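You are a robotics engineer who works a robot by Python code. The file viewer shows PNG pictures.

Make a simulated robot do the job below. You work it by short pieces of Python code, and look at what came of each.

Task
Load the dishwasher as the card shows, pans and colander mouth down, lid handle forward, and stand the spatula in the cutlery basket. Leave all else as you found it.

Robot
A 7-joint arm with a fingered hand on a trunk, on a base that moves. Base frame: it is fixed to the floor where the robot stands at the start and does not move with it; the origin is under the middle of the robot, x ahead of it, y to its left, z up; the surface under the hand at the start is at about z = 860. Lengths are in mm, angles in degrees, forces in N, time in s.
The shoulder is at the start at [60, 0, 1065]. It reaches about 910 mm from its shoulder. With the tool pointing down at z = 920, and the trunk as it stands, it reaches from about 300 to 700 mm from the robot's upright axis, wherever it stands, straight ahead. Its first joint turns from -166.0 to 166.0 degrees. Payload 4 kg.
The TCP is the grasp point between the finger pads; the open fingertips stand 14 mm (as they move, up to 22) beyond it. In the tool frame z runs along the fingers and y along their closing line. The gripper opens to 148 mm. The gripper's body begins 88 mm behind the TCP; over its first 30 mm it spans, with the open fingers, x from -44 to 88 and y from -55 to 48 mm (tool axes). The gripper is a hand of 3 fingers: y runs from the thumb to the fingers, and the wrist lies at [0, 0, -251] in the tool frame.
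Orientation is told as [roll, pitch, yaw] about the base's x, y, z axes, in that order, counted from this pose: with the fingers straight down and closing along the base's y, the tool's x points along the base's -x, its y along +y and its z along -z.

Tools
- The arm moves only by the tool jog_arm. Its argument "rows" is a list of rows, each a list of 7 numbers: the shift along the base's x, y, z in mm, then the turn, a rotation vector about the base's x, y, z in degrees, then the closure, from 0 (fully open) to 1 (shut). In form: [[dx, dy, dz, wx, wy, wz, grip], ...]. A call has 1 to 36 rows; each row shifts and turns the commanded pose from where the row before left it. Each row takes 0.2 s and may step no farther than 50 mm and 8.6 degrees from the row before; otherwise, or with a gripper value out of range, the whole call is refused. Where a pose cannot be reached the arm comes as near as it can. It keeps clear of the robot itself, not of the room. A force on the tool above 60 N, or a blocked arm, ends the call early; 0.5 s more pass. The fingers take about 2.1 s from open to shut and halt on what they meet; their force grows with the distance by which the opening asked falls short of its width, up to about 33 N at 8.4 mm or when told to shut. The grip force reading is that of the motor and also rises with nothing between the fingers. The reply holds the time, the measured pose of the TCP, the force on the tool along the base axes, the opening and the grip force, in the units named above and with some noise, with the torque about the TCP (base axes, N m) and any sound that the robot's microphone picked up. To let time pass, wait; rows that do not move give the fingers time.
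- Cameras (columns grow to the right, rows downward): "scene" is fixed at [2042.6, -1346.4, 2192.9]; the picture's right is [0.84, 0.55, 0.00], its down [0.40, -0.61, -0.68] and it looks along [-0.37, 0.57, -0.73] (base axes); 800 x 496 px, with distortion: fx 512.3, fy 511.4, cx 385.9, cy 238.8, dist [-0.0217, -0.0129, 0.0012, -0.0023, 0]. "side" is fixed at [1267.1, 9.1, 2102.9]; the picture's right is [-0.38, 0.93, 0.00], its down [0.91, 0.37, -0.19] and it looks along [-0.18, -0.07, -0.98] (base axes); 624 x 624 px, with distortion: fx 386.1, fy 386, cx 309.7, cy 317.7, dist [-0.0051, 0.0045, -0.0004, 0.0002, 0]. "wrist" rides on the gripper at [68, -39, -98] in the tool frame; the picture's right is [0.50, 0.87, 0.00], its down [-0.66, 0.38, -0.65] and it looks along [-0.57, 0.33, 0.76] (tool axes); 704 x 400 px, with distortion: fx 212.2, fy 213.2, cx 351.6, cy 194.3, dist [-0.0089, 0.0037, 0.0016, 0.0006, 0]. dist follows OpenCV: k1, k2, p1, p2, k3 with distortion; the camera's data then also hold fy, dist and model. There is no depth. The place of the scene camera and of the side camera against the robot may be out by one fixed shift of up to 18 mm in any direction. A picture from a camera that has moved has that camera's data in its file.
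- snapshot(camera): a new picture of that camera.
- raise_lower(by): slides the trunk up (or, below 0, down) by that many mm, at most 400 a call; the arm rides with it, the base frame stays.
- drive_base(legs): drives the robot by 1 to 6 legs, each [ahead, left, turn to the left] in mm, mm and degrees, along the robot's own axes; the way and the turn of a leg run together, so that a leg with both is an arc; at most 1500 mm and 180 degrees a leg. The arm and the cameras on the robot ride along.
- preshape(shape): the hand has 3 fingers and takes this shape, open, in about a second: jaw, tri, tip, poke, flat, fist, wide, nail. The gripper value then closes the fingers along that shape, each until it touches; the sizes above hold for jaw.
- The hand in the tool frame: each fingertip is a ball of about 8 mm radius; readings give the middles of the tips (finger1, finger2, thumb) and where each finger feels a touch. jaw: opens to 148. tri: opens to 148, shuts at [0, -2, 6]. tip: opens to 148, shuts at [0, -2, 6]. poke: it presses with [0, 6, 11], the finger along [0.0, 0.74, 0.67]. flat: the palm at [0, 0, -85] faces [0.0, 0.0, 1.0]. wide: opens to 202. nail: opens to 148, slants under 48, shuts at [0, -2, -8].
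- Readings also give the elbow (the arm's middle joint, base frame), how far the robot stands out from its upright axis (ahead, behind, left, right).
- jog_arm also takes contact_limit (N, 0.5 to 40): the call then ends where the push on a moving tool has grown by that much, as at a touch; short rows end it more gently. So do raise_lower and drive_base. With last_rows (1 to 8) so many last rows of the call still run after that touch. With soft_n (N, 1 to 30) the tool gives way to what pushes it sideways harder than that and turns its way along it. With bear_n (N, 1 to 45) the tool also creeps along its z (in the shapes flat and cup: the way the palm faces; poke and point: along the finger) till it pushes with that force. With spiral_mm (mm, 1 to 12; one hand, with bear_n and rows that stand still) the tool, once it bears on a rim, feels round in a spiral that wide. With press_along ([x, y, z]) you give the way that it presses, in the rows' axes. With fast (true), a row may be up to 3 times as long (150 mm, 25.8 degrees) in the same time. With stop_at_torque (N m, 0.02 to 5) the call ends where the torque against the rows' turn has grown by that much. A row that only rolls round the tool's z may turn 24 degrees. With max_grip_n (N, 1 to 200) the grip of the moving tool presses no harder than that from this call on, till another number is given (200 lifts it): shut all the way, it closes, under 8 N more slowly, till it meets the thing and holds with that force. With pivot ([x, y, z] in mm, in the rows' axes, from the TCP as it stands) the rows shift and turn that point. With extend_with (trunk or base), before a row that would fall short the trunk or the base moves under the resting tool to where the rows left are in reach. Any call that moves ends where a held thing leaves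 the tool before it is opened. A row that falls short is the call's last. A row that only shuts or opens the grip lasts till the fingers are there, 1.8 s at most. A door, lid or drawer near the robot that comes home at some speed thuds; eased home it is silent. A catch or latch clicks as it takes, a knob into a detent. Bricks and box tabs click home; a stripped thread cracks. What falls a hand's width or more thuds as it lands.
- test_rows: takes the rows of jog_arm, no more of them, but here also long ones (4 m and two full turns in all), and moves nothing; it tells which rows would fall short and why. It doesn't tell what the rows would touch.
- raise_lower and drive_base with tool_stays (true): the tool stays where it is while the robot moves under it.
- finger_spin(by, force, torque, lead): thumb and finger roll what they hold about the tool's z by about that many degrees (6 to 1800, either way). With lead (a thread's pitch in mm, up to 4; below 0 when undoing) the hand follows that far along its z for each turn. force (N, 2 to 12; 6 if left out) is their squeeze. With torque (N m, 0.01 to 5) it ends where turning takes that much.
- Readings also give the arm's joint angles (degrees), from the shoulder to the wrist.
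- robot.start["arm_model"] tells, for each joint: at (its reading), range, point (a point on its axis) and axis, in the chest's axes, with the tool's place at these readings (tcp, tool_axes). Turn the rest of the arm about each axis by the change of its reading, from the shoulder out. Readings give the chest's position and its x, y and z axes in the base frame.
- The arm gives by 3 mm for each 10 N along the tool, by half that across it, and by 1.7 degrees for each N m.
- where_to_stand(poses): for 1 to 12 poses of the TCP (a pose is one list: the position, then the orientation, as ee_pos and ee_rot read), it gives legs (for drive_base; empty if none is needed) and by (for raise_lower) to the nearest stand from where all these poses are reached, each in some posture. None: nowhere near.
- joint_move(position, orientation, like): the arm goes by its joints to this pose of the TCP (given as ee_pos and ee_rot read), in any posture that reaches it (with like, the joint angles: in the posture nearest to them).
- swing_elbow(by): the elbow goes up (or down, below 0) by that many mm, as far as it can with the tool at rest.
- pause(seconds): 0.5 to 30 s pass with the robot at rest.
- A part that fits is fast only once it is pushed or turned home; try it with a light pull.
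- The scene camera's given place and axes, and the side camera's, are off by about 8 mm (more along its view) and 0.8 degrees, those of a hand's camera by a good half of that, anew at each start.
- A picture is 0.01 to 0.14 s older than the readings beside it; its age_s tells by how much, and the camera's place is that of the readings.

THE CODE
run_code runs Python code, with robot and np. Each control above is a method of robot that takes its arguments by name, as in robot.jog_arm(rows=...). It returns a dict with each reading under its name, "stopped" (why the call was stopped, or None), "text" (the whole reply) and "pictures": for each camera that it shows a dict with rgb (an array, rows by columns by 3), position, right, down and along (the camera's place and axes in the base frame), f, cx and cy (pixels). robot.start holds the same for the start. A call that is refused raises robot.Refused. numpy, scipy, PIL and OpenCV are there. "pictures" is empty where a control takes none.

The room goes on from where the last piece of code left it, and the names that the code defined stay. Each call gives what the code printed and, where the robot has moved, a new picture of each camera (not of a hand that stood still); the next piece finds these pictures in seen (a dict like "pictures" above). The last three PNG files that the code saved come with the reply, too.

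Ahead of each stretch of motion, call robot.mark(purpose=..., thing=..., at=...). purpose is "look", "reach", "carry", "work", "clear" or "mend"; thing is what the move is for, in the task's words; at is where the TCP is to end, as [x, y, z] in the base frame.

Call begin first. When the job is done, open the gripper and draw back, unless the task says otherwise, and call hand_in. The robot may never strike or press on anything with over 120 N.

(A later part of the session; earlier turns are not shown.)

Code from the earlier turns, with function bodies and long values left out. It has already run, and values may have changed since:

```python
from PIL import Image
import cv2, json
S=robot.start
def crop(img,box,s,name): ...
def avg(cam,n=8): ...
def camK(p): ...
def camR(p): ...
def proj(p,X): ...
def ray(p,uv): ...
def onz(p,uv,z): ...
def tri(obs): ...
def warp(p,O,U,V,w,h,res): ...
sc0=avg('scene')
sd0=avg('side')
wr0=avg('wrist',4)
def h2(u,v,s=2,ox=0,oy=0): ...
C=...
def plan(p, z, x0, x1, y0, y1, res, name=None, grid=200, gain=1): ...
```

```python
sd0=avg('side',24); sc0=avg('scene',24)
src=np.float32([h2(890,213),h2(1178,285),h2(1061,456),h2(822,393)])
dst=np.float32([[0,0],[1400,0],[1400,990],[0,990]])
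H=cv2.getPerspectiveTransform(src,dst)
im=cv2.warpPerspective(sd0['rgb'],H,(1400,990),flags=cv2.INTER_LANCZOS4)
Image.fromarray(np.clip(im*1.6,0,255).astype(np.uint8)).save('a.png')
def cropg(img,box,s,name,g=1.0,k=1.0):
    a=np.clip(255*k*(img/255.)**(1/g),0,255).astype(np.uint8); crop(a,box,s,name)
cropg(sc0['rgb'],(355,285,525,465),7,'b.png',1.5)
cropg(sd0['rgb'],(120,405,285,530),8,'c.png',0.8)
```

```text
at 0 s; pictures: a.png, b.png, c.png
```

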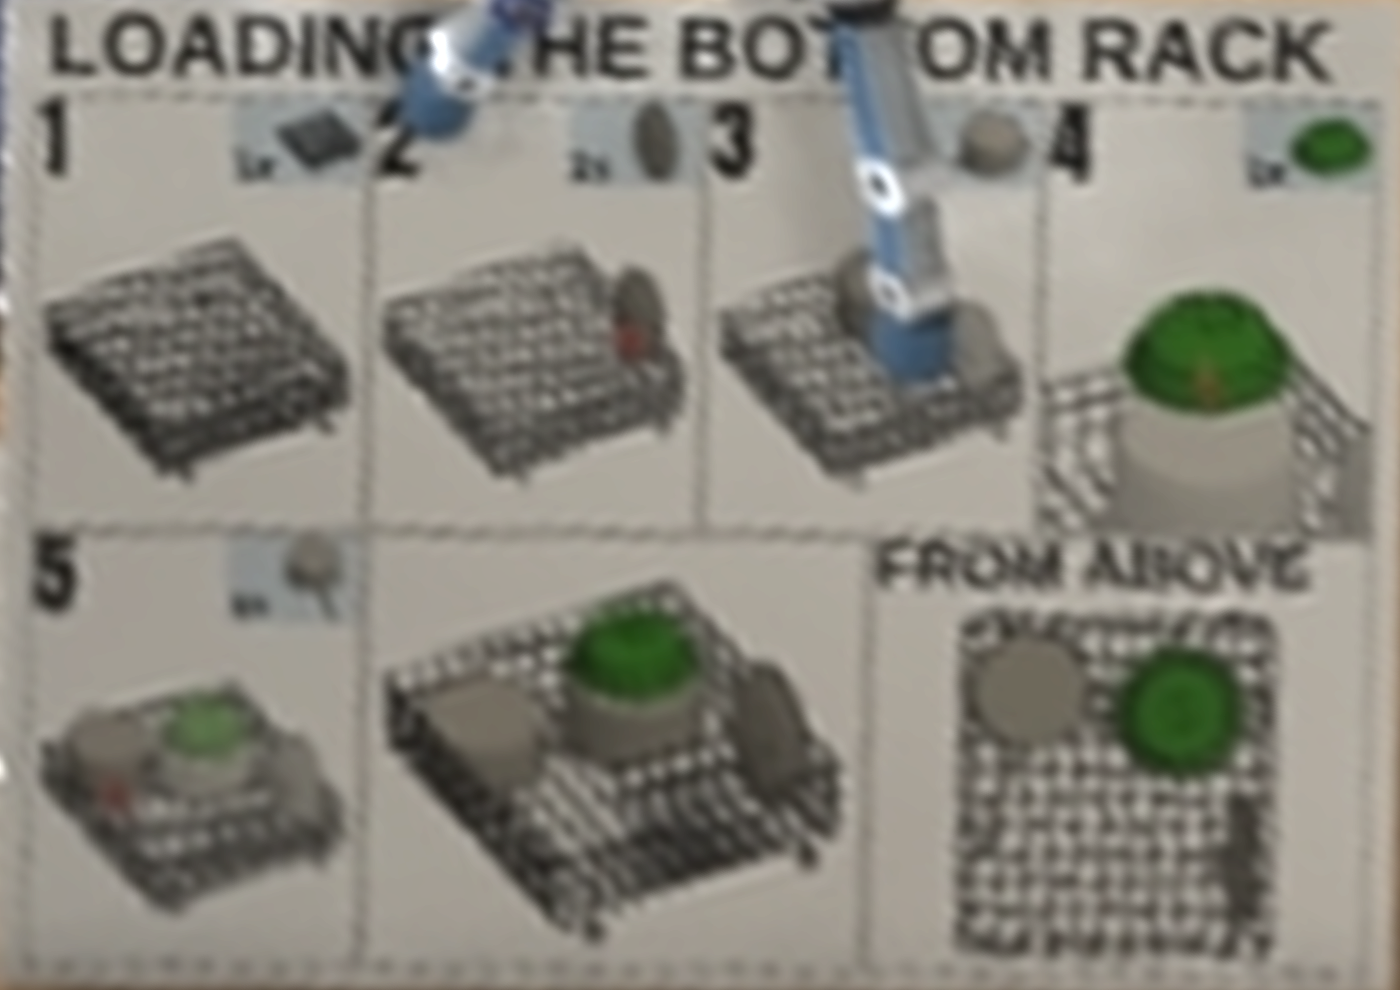

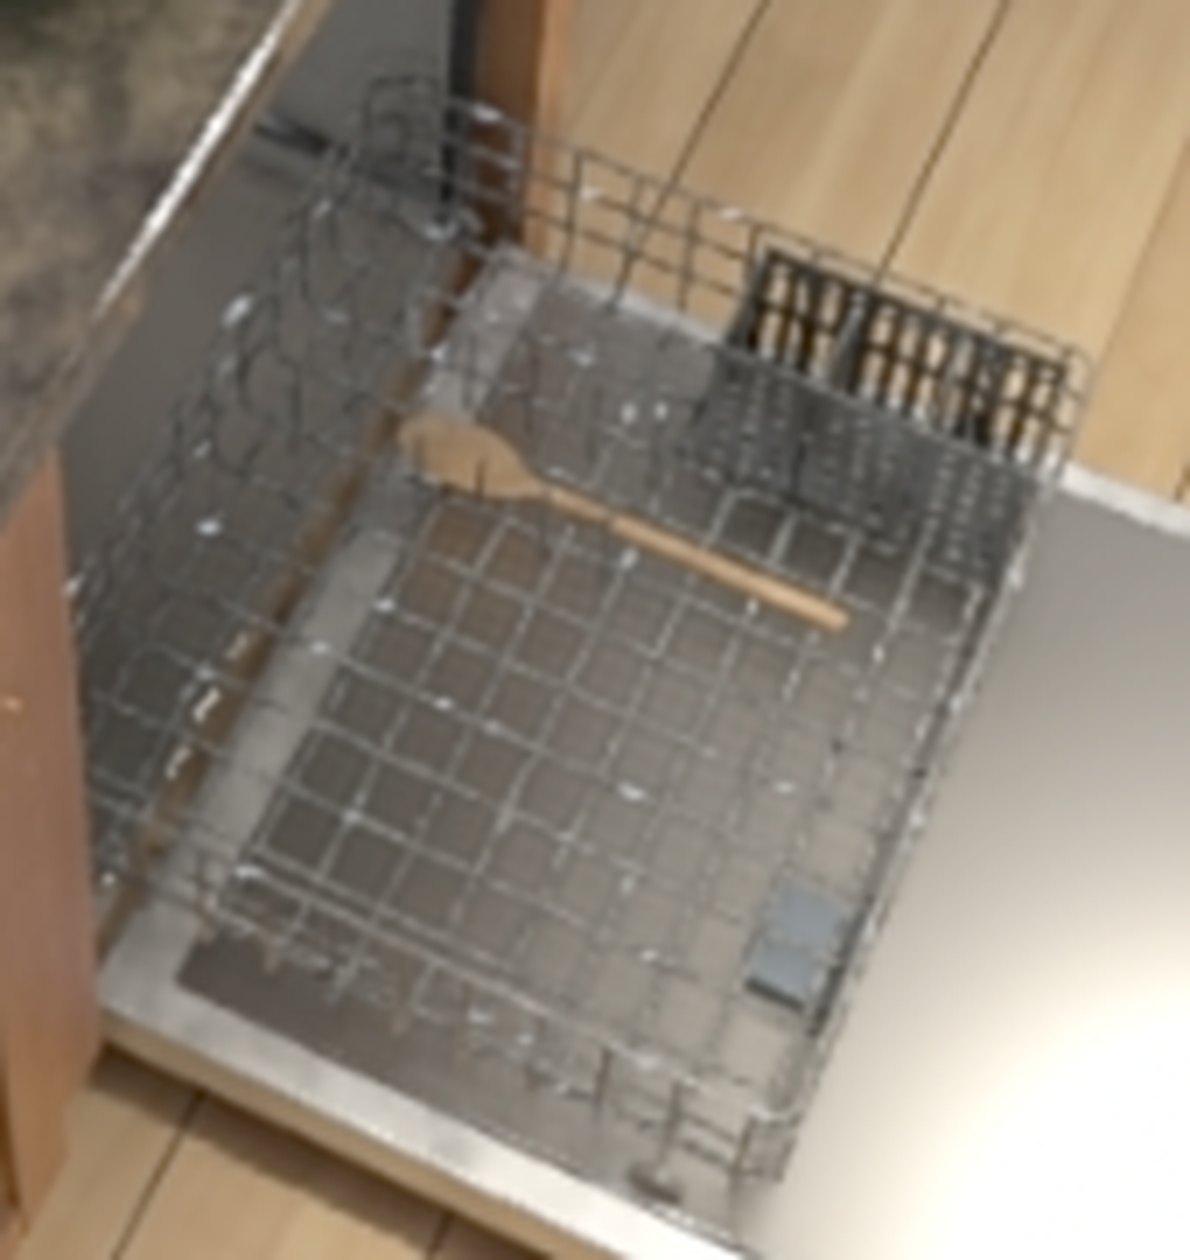

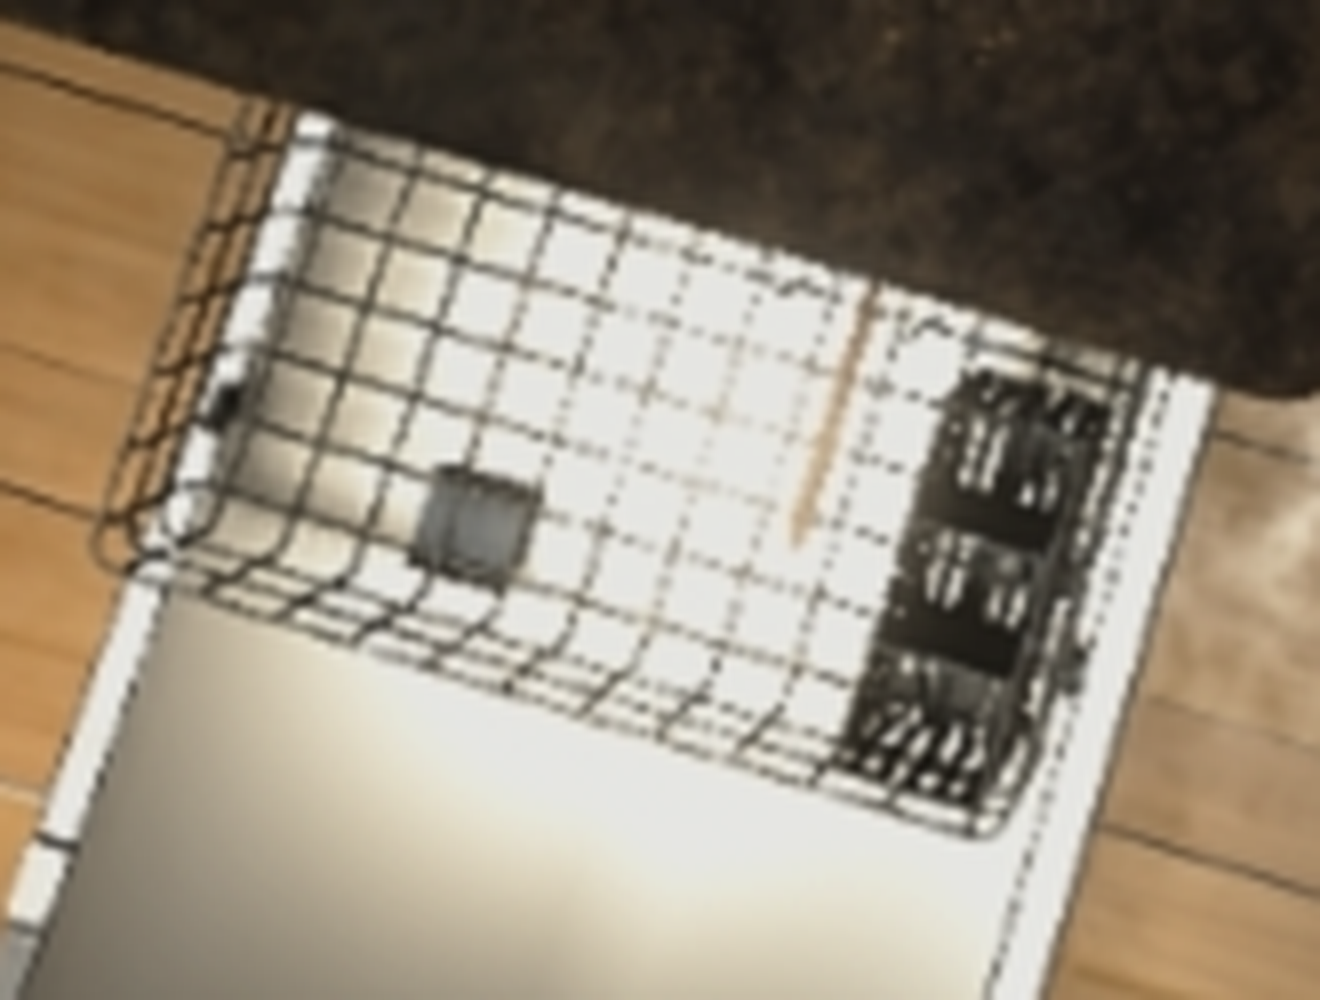

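```python
from scipy.spatial.transform import Rotation as Rot, Slerp
from scipy.interpolate import PchipInterpolator
from scipy.optimize import least_squares
R0=np.diag([-1.,1,-1])
def e2R(e): return Rot.from_euler('xyz',e,degrees=True).as_matrix()@R0
def R2e(R): return Rot.from_matrix(R@R0).as_euler('xyz',degrees=True)
def rv(axis,deg):
    a=np.array(axis,float); return Rot.from_rotvec(a/np.linalg.norm(a)*np.radians(deg)).as_matrix()
def Rz(d): return rv([0,0,1],d)
ST={'r':S,'g':0.0}
LOG=[]
def pose(): return np.array(ST['r']['ee_pos'],float),e2R(ST['r']['ee_rot'])
def show(r):
    print('t',r['time_s'],'stop:',r['stopped'],'pos',r['ee_pos'],'rot',r['ee_rot'],'F',r['wrist_force'],'M',r['moment'],'open',r['opening'],'gf',r['grip_force'])
    print('  q',r['joint angles'],'elbow',r['elbow'],'base',r['robot x, y, heading'],'trunk',r['trunk travel left (down, up)'])
    ex={k:v for k,v in r.items() if k not in S and k not in('text','pictures')}
    if ex: print('  ',ex)
def upd(r,quiet=False):
    ST['r']=r; LOG.append(r)
    if not quiet: show(r)
    return r
def mkrows(wps,vmax=42,wmax=7.5,p0=None,Rr0=None,g0=None,ease=True,gmax=0.12):
    # wps: list of (pos,R,grip or None); smooth path through them
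    if p0 is None: p0,Rr0=pose()
    g=ST['g'] if g0 is None else g0
    P=[np.array(p0,float)];Rs=[Rr0];G=[g]
    for w in wps:
        P.append(np.array(w[0],float) if w[0] is not None else P[-1]);Rs.append(w[1] if w[1] is not None else Rs[-1]);G.append(w[2] if len(w)>2 and w[2] is not None else G[-1])
    P=np.array(P);t=[0]
    for i in range(1,len(P)):
        t.append(t[-1]+max(np.linalg.norm(P[i]-P[i-1])/vmax,np.degrees(Rot.from_matrix(Rs[i]@Rs[i-1].T).magnitude())/wmax,abs(G[i]-G[i-1])/gmax,1e-3))
    t=np.array(t);fp=PchipInterpolator(t,P);fr=Slerp(t,Rot.from_matrix(Rs))
    tt=np.linspace(0,t[-1],600);pp=fp(tt);rr=fr(tt);gg=np.interp(tt,t,G)
    ds=np.maximum.reduce([np.linalg.norm(np.diff(pp,axis=0),axis=1)/vmax,np.degrees((rr[1:]*rr[:-1].inv()).magnitude())/wmax,np.abs(np.diff(gg))/gmax,np.full(599,1e-7)])
    s=np.r_[0,np.cumsum(ds)];L=s[-1]
    n=max(1,int(np.ceil(L-1e-6)))
    w=np.ones(n)
    if ease and L>1.5:
        n=int(np.ceil(L+1.0)); w=np.ones(n); w[0]=0.55; w[-1]=0.45
    ss=np.r_[0,np.cumsum(w)]/w.sum()*L
    ti=np.clip(np.interp(ss,s,tt),0,t[-1]);pp=fp(ti);rr=fr(ti);gg=np.interp(ti,t,G)
    rows=np.c_[np.diff(pp,axis=0),np.degrees((rr[1:]*rr[:-1].inv()).as_rotvec()),np.clip(gg[1:],0,1)]
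    return [[round(float(x),3) for x in r] for r in rows]
def run(rows,**kw):
    for i in range(0,len(rows),36):
        r=robot.jog_arm(rows=rows[i:i+36],**kw); ST['g']=rows[min(i+35,len(rows)-1)][6]; upd(r,quiet=(i+36<len(rows) and not r['stopped']))
        if r['stopped']: print(r['text']); break
    return r
def go(wps,vmax=42,wmax=7.5,ease=True,gmax=0.12,**kw): return run(mkrows(wps,vmax,wmax,ease=ease,gmax=gmax),**kw)
def test(wps,**kw):
    rows=mkrows(wps,**kw); print(len(rows),'rows'); print(robot.test_rows(rows=rows[:36])['text'])
AM=S['arm_model']
def fk_chest(q):
    T=np.eye(4);pts=[]
    for i in range(7):
        p=np.array(AM['point'][i]);pts.append((T@np.r_[p,1])[:3])
        R=rv(AM['axis'][i],q[i]-AM['at'][i]);M=np.eye(4);M[:3,:3]=R;M[:3,3]=p-R@p;T=T@M
    return (T@np.r_[AM['tcp'],1])[:3],T[:3,:3]@np.array(AM['tool_axes']).T,np.array(pts)
print(fk_chest(AM['at']))
# fingertips into fixed cameras
p,R=pose()
tips=p+np.array(S['fingertips'])@R.T
print(tips)
def overlay(cam,pts,box,s,name,g=1.0,lines=None):
    a=np.clip(255*(cam['rgb']/255.)**(1/g),0,255).astype(np.uint8)
    im=np.array(Image.fromarray(a).crop(box).resize((int((box[2]-box[0])*s),int((box[3]-box[1])*s)),Image.BICUBIC))
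    if pts is not None and len(pts):
      for u in proj(cam,np.array(pts)).reshape(-1,2):
        if np.isfinite(u).all(): cv2.circle(im,(int((u[0]+.5-box[0])*s),int((u[1]+.5-box[1])*s)),2,(255,0,0),-1)
    for L in (lines or []):
        u=proj(cam,np.array(L)); u=u[np.isfinite(u).all(1)]
        cv2.polylines(im,[((u+.5-box[:2])*s).astype(np.int32)],False,(255,0,255),1,cv2.LINE_AA)
    if name: Image.fromarray(im).save(name)
    return im
overlay(sd0,tips,(460,60,580,180),8,'a.png');overlay(sc0,tips,(235,0,315,70),10,'b.png')
for k,uv in {'tBL':(797,280),'tFL':(728,530),'tFR':(1078,617)}.items(): print(k,onz(sd0,h2(*uv),860).round())
for uv in [(690,628),(817,657),(778,815),(648,778)]: print('bin',onz(sd0,h2(*uv),330).round())
```

```text
(array([363.8, 293.8,  44.2]), array([[-1.e+00,  6.e-04, -5.e-04],
       [ 6.e-04,  1.e+00,  4.e-04],
       [ 5.e-04,  4.e-04, -1.e+00]]), array([[ 6.010e+01, -1.000e-01, -1.617e+02],
       [ 6.010e+01, -1.000e-01,  2.000e-01],
       [ 7.640e+01,  1.010e+01,  9.930e+01],
       [ 1.391e+02,  6.010e+01,  3.239e+02],
       [ 2.153e+02,  1.376e+02,  3.389e+02],
       [ 3.639e+02,  2.937e+02,  2.948e+02],
       [ 3.639e+02,  2.937e+02,  2.248e+02]]))
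[[ 292.67238168  335.53339149 1102.97226528]
 [ 434.27321443  335.8869493  1102.57331308]
 [ 363.35585453  211.41072357 1102.35584517]]
tBL [315. -33. 860.]
tFL [804.  18. 860.]
tFR [728. 606. 860.]
bin [866.  23. 330.]
bin [819. 322. 330.]
bin [1191.  360.  330.]
bin [1224.   60.  330.]
at 0 s; pictures: a.png, b.png
```

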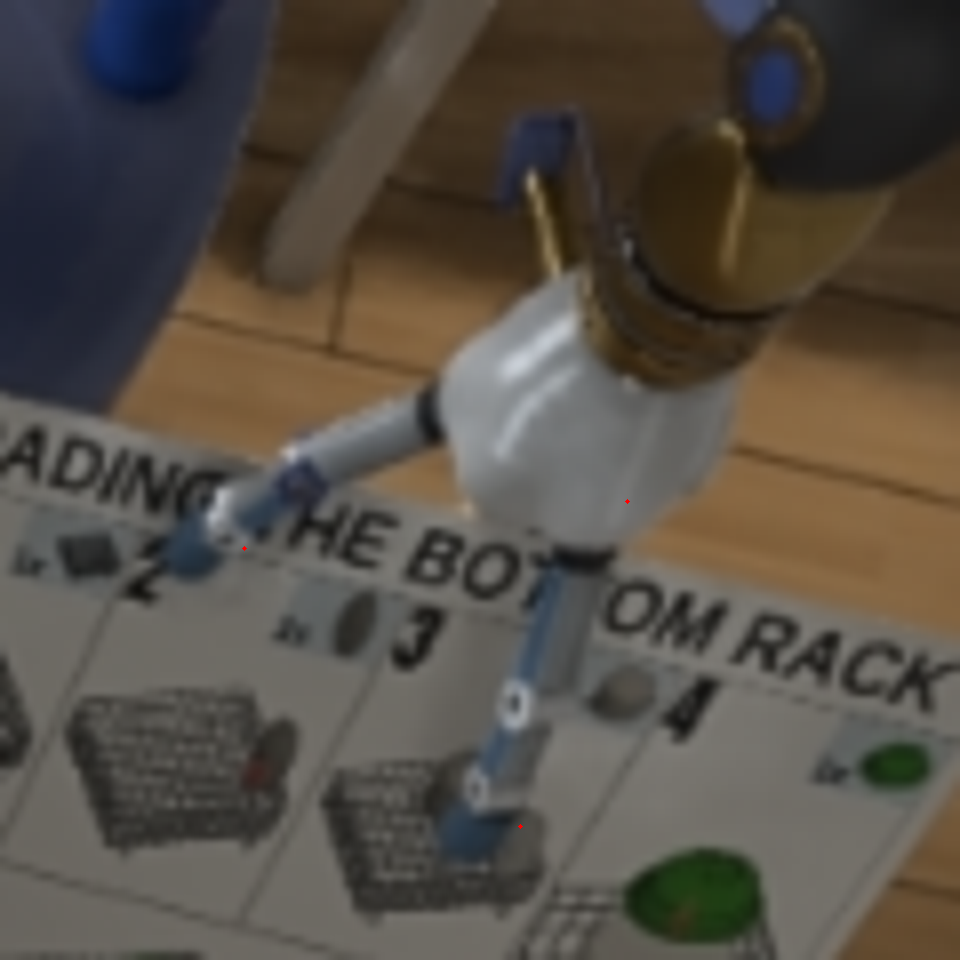

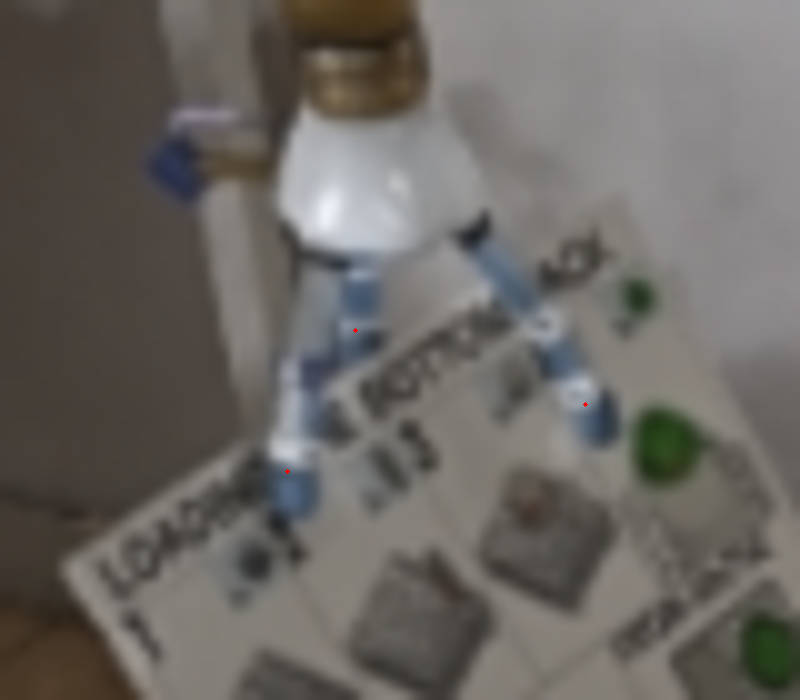

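```python
robot.mark(purpose='reach',thing='lid',at=[400,60,1250])
wps=[([363.4,294,1180],e2R([0,0,0]),0),([380,210,1240],e2R([0,0,-28]),0),([400,60,1250],e2R([0,0,-70]),0)]
test(wps)
r=go(wps)
```

```text
13 rows
every row is in reach
fingertips at the last pose, as now bent (base frame): [[414.0, 141.0, 1244.0], [463.0, 7.0, 1244.0], [323.0, 32.0, 1244.0]]
t 3.1 stop: None pos [400.2, 60.0, 1248.8] rot [0.0, -0.2, -69.6] F [0.4, -0.5, 0.0] M [-0.01, -0.02, 0.0] open 147.7 gf 0.2
  q [-13.9, -0.3, -4.0, 79.1, -0.1, 101.2, -10.4] elbow [91.6, 5.5, 1403.4] base [0.1, 3.6, -0.1] trunk [-500.0, 90.0]
   {"joints allow a turn about the tool's z of": [180.0, -160.0]}
at 3 s; pictures: scene, wrist, side
```

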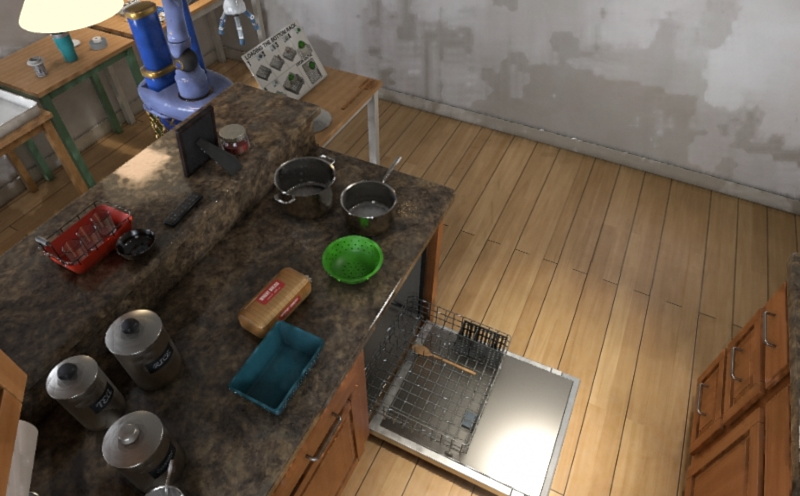

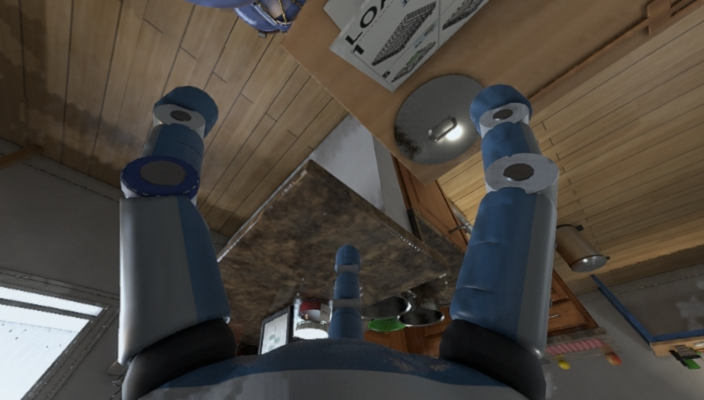

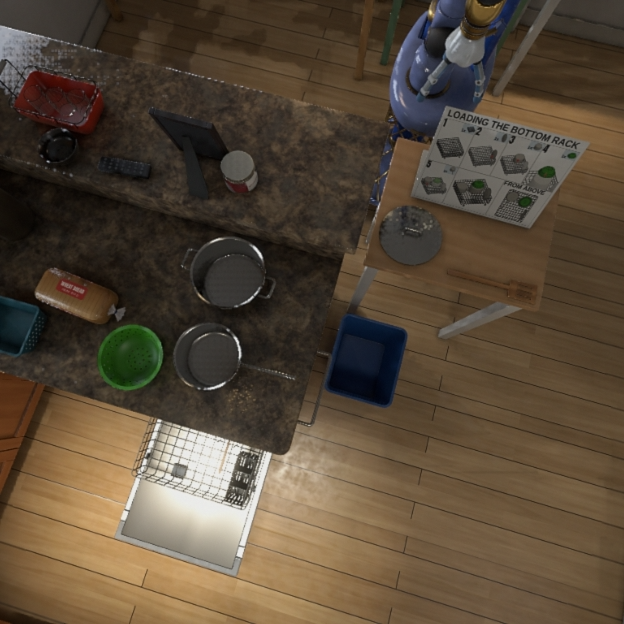

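```python
wr1=avg('wrist',6); sd1=avg('side',6); sc1=avg('scene',6); r1=ST['r']
robot.mark(purpose='reach',thing='lid',at=[310,550,1250])
r=upd(robot.drive_base(legs=[[-130,560,0],[0,557,-84]]))
print(r['text'])
```

```text
t 11.6 stop: None pos [317.9, 559.4, 1249.8] rot [0.0, -0.1, -152.0] F [-0.2, -0.3, -0.2] M [0.03, 0.05, -0.01] open 147.7 gf 0.1
  q [-13.9, -0.3, -4.0, 79.2, 0.0, 101.1, -10.3] elbow [221.6, 855.6, 1402.7] base [202.2, 947.2, -82.3] trunk [-500.0, 90.0]
   {'cut short': 'leg 2'}
time_s: 11.6
ee_pos: [317.9, 559.4, 1249.8]
ee_rot: [0.0, -0.1, -152.0]
wrist_force: [-0.2, -0.3, -0.2]
moment: [0.03, 0.05, -0.01]
opening: 147.7
grip_force: 0.1
shape: jaw
fingertips: [[70.8, 41.4, 5.7], [-70.8, 42.0, 6.1], [-0.1, -82.6, 6.1]]
joint angles: [-13.9, -0.3, -4.0, 79.2, 0.0, 101.1, -10.3]
elbow: [221.6, 855.6, 1402.7]
trunk travel left (down, up): [-500.0, 90.0]
robot x, y, heading: [202.2, 947.2, -82.3]
stands out: [475.0, 315.0, 321.0, 298.0]
chest position: [205.4, 948.2, 1064.3]
chest axes: [[0.1334, -0.9911, -0.0001], [0.9911, 0.1334, -0.0003], [0.0004, -0.0001, 1.0]]
cut short: leg 2
at 12 s; pictures: scene, wrist, side
```

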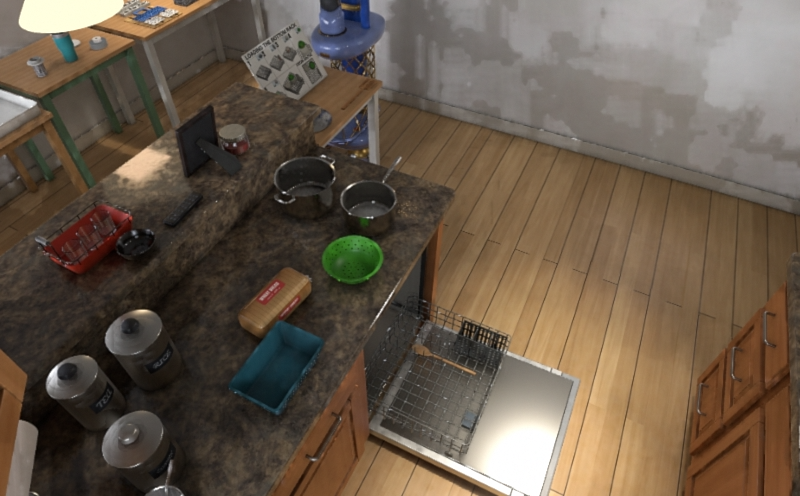

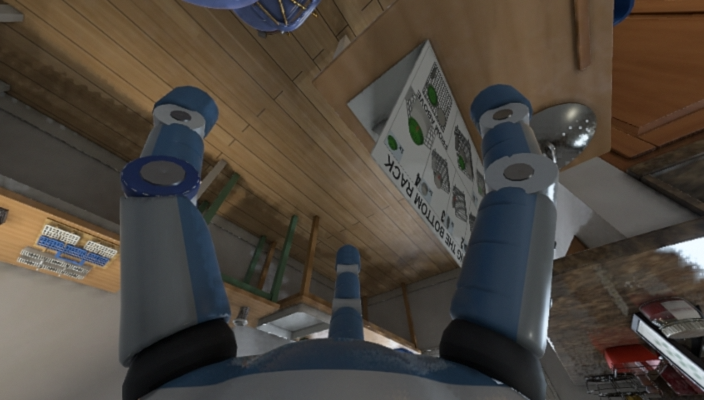

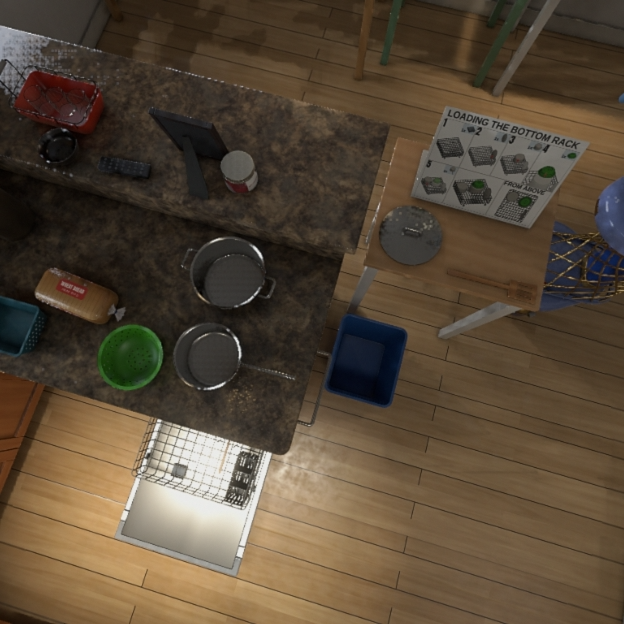

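```python
wr2=avg('wrist',6); sd2=avg('side',6); sc2=avg('scene',6); r2=ST['r']
TH=6.0; RM=Rz(TH)
def b2r(p): return np.asarray(p,float)@RM
def r2b(p): return np.asarray(p,float)@RM.T
def basepose():
    r=ST['r']; c=r['chest position']; a=r['chest axes'][0]
    q=b2r([c[0],c[1],0]); return np.array([q[0],q[1],np.degrees(np.arctan2(a[1],a[0]))-TH])
def legs_to(targets):
    cur=basepose();L=[]
    for t in targets:
        t=np.array(t,float);th=np.radians(t[2]-cur[2]);d=(Rz(-cur[2])@np.r_[t[:2]-cur[:2],0])[:2]
        if abs(th)>1e-4:
            V=np.array([[np.sin(th),-(1-np.cos(th))],[1-np.cos(th),np.sin(th)]])/th; d=np.linalg.solve(V,d)
        L.append([round(d[0],1),round(d[1],1),round(np.degrees(th),2)]);cur=t
    return L
print(basepose())
L=legs_to([[850,915,-90],[1140,620,-148]]);print(L)
robot.mark(purpose='reach',thing='lid',at=[720,430,1250])
r=upd(robot.drive_base(legs=L)); print(basepose(), r['stands out'])
```

```text
[303.38868618 921.53551483 -88.33417849]
[[np.float64(14.5), np.float64(546.5), np.float64(-1.67)], [np.float64(122.6), np.float64(414.1), np.float64(-58.0)]]
t 18.4 stop: None pos [787.5, 446.4, 1249.7] rot [0.0, 0.0, 148.2] F [-0.3, -0.5, -0.2] M [0.01, 0.0, 0.0] open 147.7 gf 0.1
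  q [-13.9, -0.3, -3.9, 79.2, 0.0, 101.1, -10.3] elbow [995.8, 675.4, 1401.3] base [1066.2, 736.6, -141.9] trunk [-500.0, 90.0]
[1138.33867963  622.82309723 -148.10793143] [475.0, 319.0, 312.0, 301.0]
at 18 s; pictures: scene, wrist, side
```

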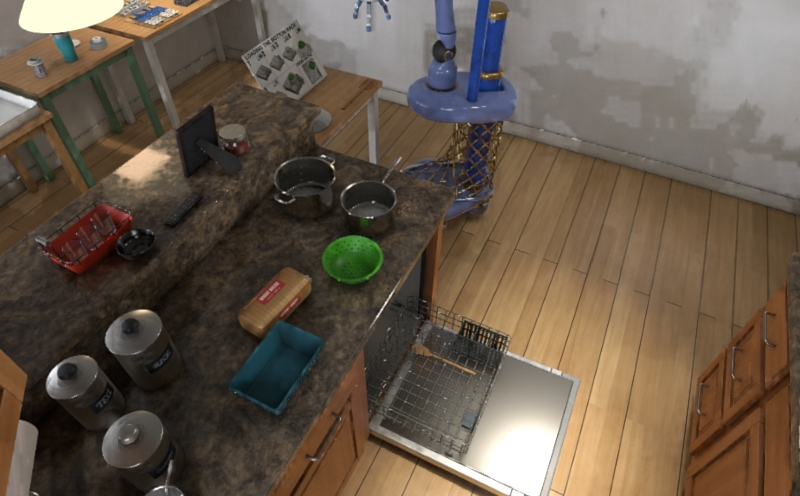

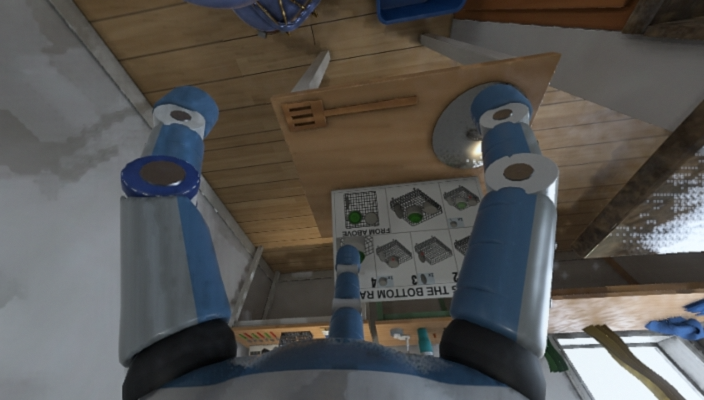

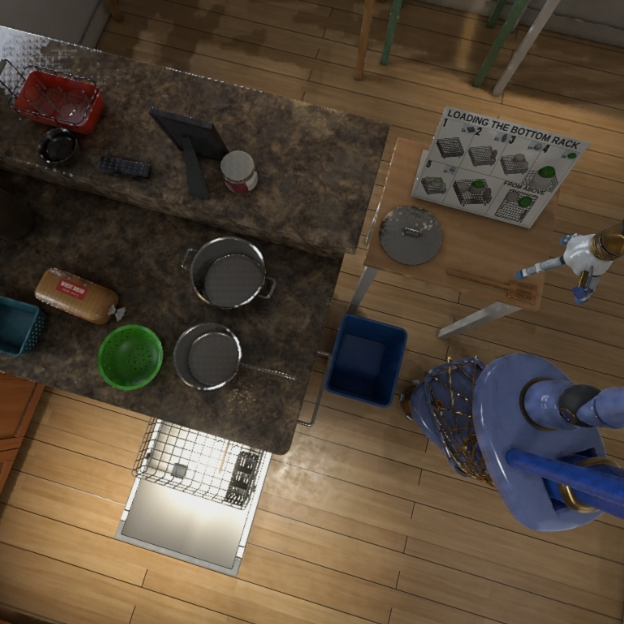

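```python
wr3=avg('wrist',8); sd3=avg('side',8); sc3=avg('scene',8); r3=ST['r']
cropg(wr3['rgb'],(250,30,590,320),4,'a.png',1.3);cropg(wr2['rgb'],(300,0,640,280),4,'b.png',1.3);cropg(wr1['rgb'],(260,0,700,300),3,'c.png',1.3)
```

```text
at 18 s; pictures: a.png, b.png, c.png
```

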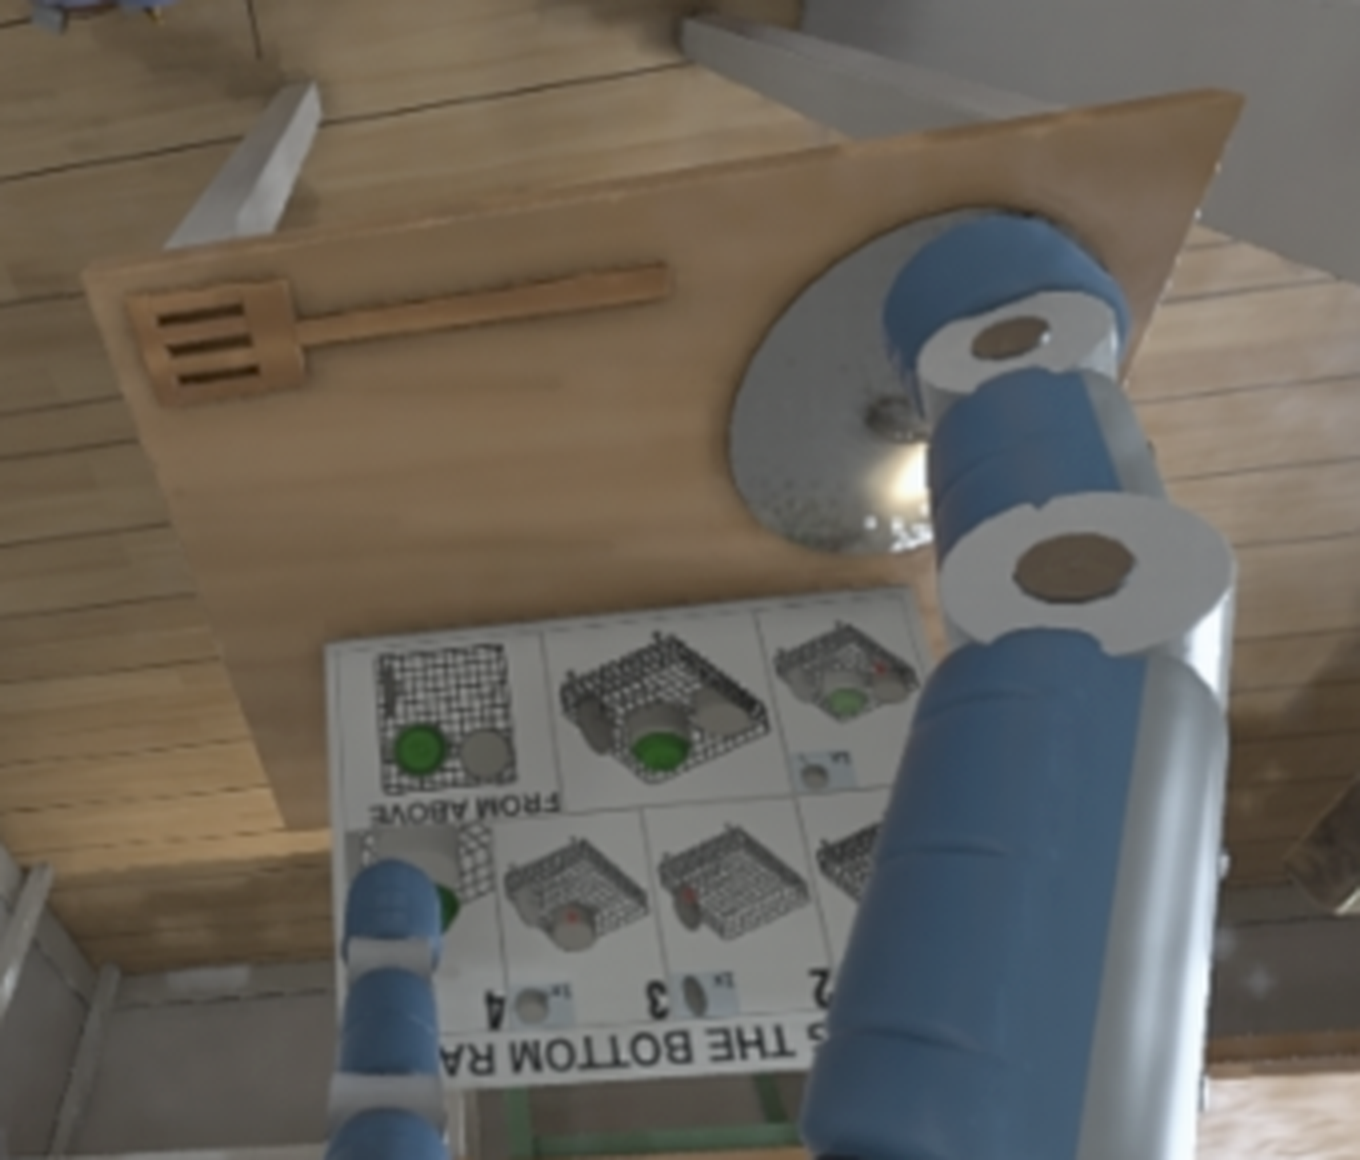

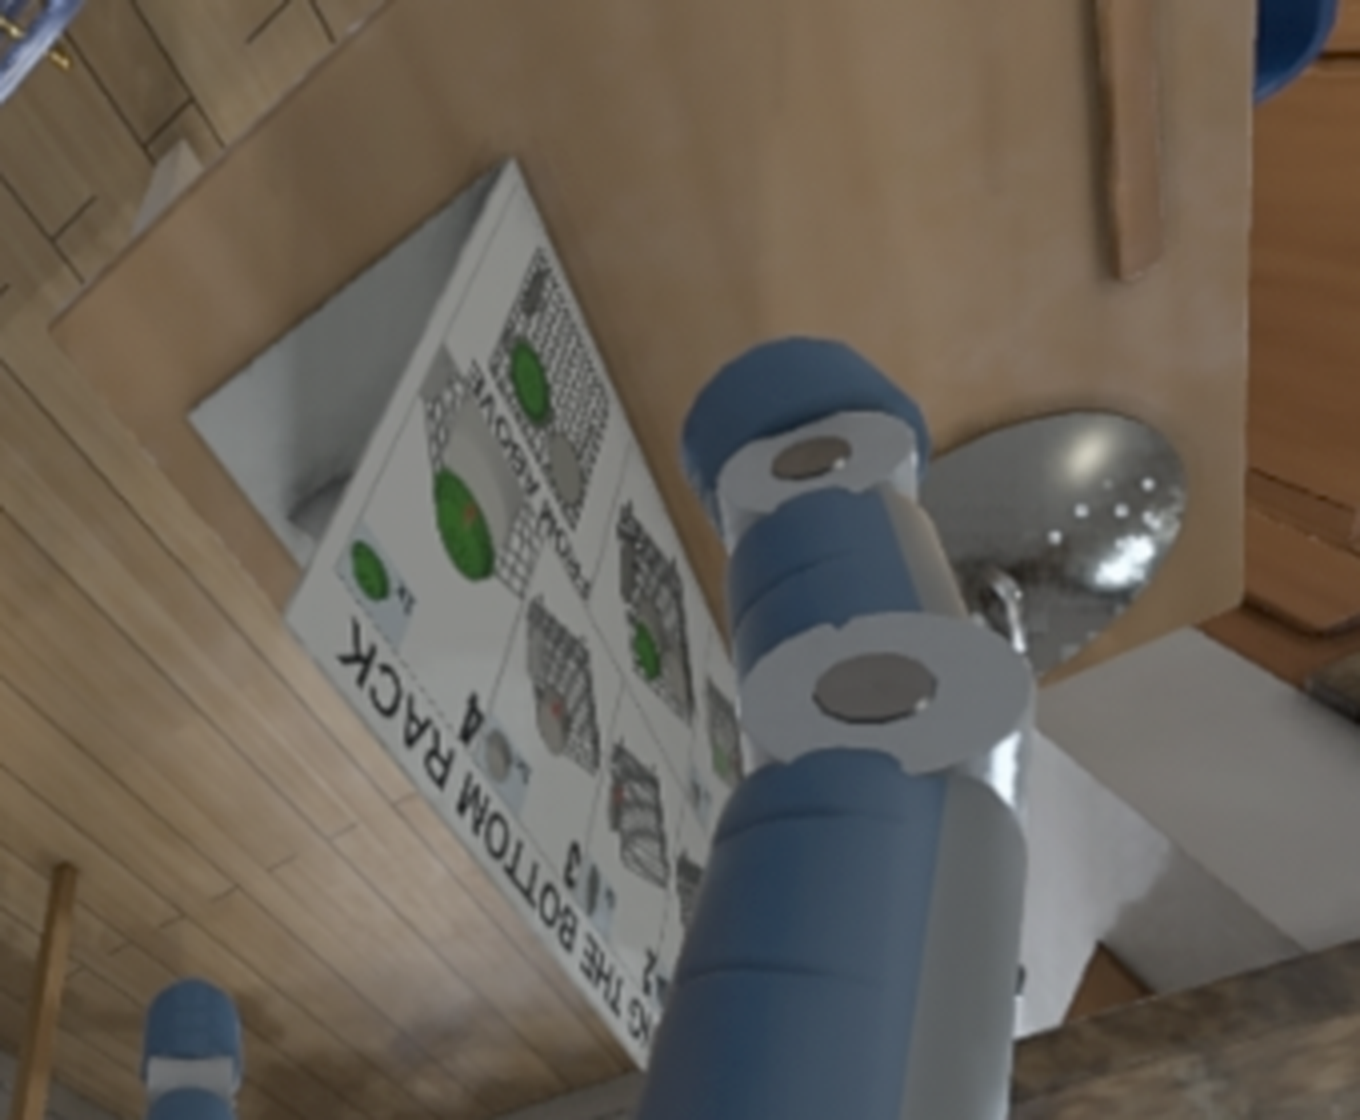

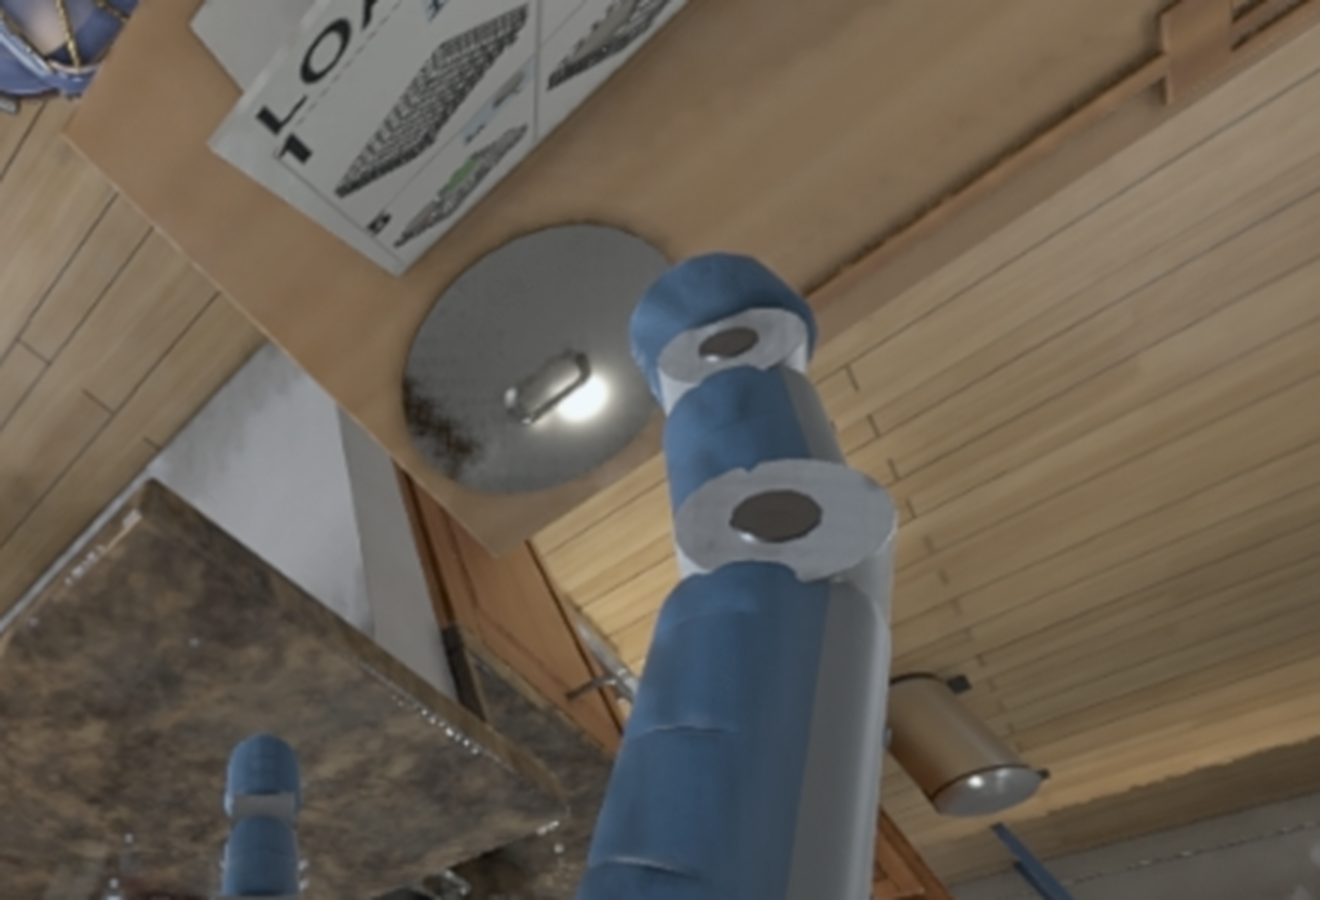

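```python
PICS={'w0':wr0,'w1':wr1,'w2':wr2,'w3':wr3,'sd':sd3,'sc':sc3}
def kind(n): return 'w' if n[0]=='w' else n[:2]
def adj(p,d):
    q=dict(p);R=camR(p);Rn=Rot.from_rotvec(np.radians(d[3:])).as_matrix()@R
    q['position']=np.array(p['position'])+d[:3]@R;q['right'],q['down'],q['along']=Rn;return q
OBS={}
def ob(name,pic,uv,w=1.0): OBS.setdefault(name,{})[pic]=(uv,w)
f3=lambda u,v:h2(u,v,4,250,30); f2=lambda u,v:h2(u,v,4,300,0); f1=lambda u,v:h2(u,v,3,260,0)
ob('tFR','w3',f3(83,270));ob('tFL','w3',f3(1243,98));ob('tBR','w3',f3(286,828));ob('cBR','w3',f3(326,644));ob('cBL','w3',f3(912,586));ob('spE','w3',f3(667,283))
ob('tBR','w2',f2(50,328));ob('tFL','w2',f2(1243,605));ob('cBR','w2',f2(513,158));ob('cTR','w2',f2(286,614));ob('spE','w2',f2(1140,277))
ob('tBL','w1',f1(63,135));ob('tFL','w1',f1(496,556));ob('cTL','w1',f1(209,145));ob('cBL','w1',f1(400,275))
ob('tFR','w0',h2(771,521),0.3);ob('spE','w0',h2(561,446),.5);ob('cTR','w0',h2(1263,518),.5)
for k,uv in {'tBL':(795,278),'tFL':(728,530),'tFR':(1078,617),'cTL':(890,213),'cTR':(1178,285),'cBR':(1061,456),'cBL':(822,393),'spE':(895,544)}.items(): ob(k,'sd',h2(*uv))
for k,uv in {'tFR':(765,163),'cTL':(482,112),'cTR':(596,38),'cBR':(655,150)}.items(): ob(k,'sc',h2(*uv))
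for k,(a,b) in C.items():
    if k in('door fr','colander','saucepan','pot','sp handle end','jar','spoon end','soap'): ob(k,'sc',h2(*a));ob(k,'sd',h2(*b))
FIX={}
FIX['tip_th0']=tips[2];FIX['tip_f20']=tips[1]
ob('tip_th0','sd',h2(192,552,8,460,60));ob('tip_f20','sd',h2(468,835,8,460,60));ob('tip_th0','sc',h2(293,495,10,235,0));ob('tip_f20','sc',h2(597,425,10,235,0))
def BA(verbose=True):
    global CAL,PT
    names=[n for n in OBS if n not in FIX and len(OBS[n])>1]
    X0=[tri([(PICS[p],o[0]) for p,o in OBS[n].items()])[0] for n in names]
    def res(x,det=False):
        D={'w':x[:6],'sd':x[6:12],'sc':x[12:18]};cams={n:adj(p,D[kind(n)]) for n,p in PICS.items()}
        P=dict(zip(names,x[18:].reshape(-1,3)));P.update(FIX);r=[];d={}
        for n,X in P.items():
            for p,(uv,w) in OBS.get(n,{}).items():
                e=np.nan_to_num(proj(cams[p],X)-uv,nan=100);r+=list(e*w/0.7);d[n,p]=e
        r+=list(x[:3]/4)+list(x[3:6]/0.5)+list(x[6:9]/12)+list(x[9:12]/.8)+list(x[12:15]/12)+list(x[15:18]/.8)
        return (d,P,D) if det else np.array(r)
    s=least_squares(res,np.r_[np.zeros(18),np.ravel(X0)],loss='soft_l1')
    d,PT,CAL=res(s.x,True)
    print({k:v.round(2) for k,v in CAL.items()})
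    if verbose:
      for n in PT: print(n,b2r(PT[n]).round(1),{p:d[n,p].round(1).tolist() for p in OBS.get(n,{})})
BA()
def cw(p): return adj(p,CAL['w'])
def csd(p): return adj(p,CAL['sd'])
def csc(p): return adj(p,CAL['sc'])
```

```text
{'w': array([ 2.78,  2.34,  1.84, -0.17, -0.1 ,  0.05]), 'sd': array([12.17, -1.45, -6.64, -0.06,  0.02, -0.42]), 'sc': array([-6.57, -5.41,  7.55, -0.09,  0.16, -0.38])}
tFR [787.9 544.3 855.2] {'w3': [0.1, 0.3], 'w0': [-0.1, -1.0], 'sd': [-0.2, 1.2], 'sc': [-0.0, -0.5]}
tFL [787.9 -52.2 849.3] {'w3': [0.2, -0.6], 'w2': [-1.9, -0.0], 'w1': [0.7, 0.5], 'sd': [0.5, -0.9]}
tBR [288.6 545.2 848.1] {'w3': [0.6, 0.2], 'w2': [-0.1, -0.2]}
cBR [512.5 464.6 861.5] {'w3': [-0.5, 0.4], 'w2': [-0.0, 0.1], 'sd': [-0.8, 0.2], 'sc': [0.2, -0.1]}
cBL [507.8  43.8 860.3] {'w3': [-0.1, 0.4], 'w1': [-0.1, 0.1], 'sd': [-0.1, 0.4]}
spE [740.4 226.5 860.8] {'w3': [0.4, -0.4], 'w2': [0.0, -0.1], 'w0': [0.3, -1.9], 'sd': [1.0, -0.7]}
cTR [ 362.9  465.8 1121.2] {'w2': [-0.1, 0.1], 'w0': [-0.2, 0.4], 'sd': [0.3, 0.4], 'sc': [-1.2, 0.4]}
tBL [289.7 -54.9 851. ] {'w1': [0.2, -0.1], 'sd': [-0.4, -0.4]}
cTL [ 356.6   43.2 1122.1] {'w1': [0.0, -0.0], 'sd': [-0.1, -0.3], 'sc': [0.3, 0.3]}
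door fr [2136.5 -217.5  153.9] {'sc': [-0.0, 0.0], 'sd': [0.0, 0.0]}
colander [1298.5 -653.3  970.2] {'sc': [0.0, 0.0], 'sd': [-0.0, -0.0]}
saucepan [1234.4 -423.2 1012.2] {'sc': [0.3, 0.0], 'sd': [-0.0, -0.2]}
pot [ 988.4 -437.2 1033.1] {'sc': [0.0, 0.0], 'sd': [-0.0, -0.0]}
sp handle end [1228.8 -165.5 1011.7] {'sc': [-0.3, -0.0], 'sd': [0.0, 0.2]}
jar [ 725.2 -465.6 1156.2] {'sc': [-0.5, -0.2], 'sd': [0.0, 0.4]}
spoon end [1717.7 -419.6  205.1] {'sc': [-0.4, 0.0], 'sd': [0.1, 0.4]}
soap [1767.8 -615.6  182.3] {'sc': [0.2, -0.0], 'sd': [-0.0, -0.2]}
tip_th0 [ 383.5  172.3 1102.4] {'sd': [0.0, 0.3], 'sc': [0.7, -0.0]}
tip_f20 [ 467.   288.7 1102.6] {'sd': [-0.0, -0.8], 'sc': [0.2, 0.0]}
at 18 s; pictures: none, as the robot has not moved
```

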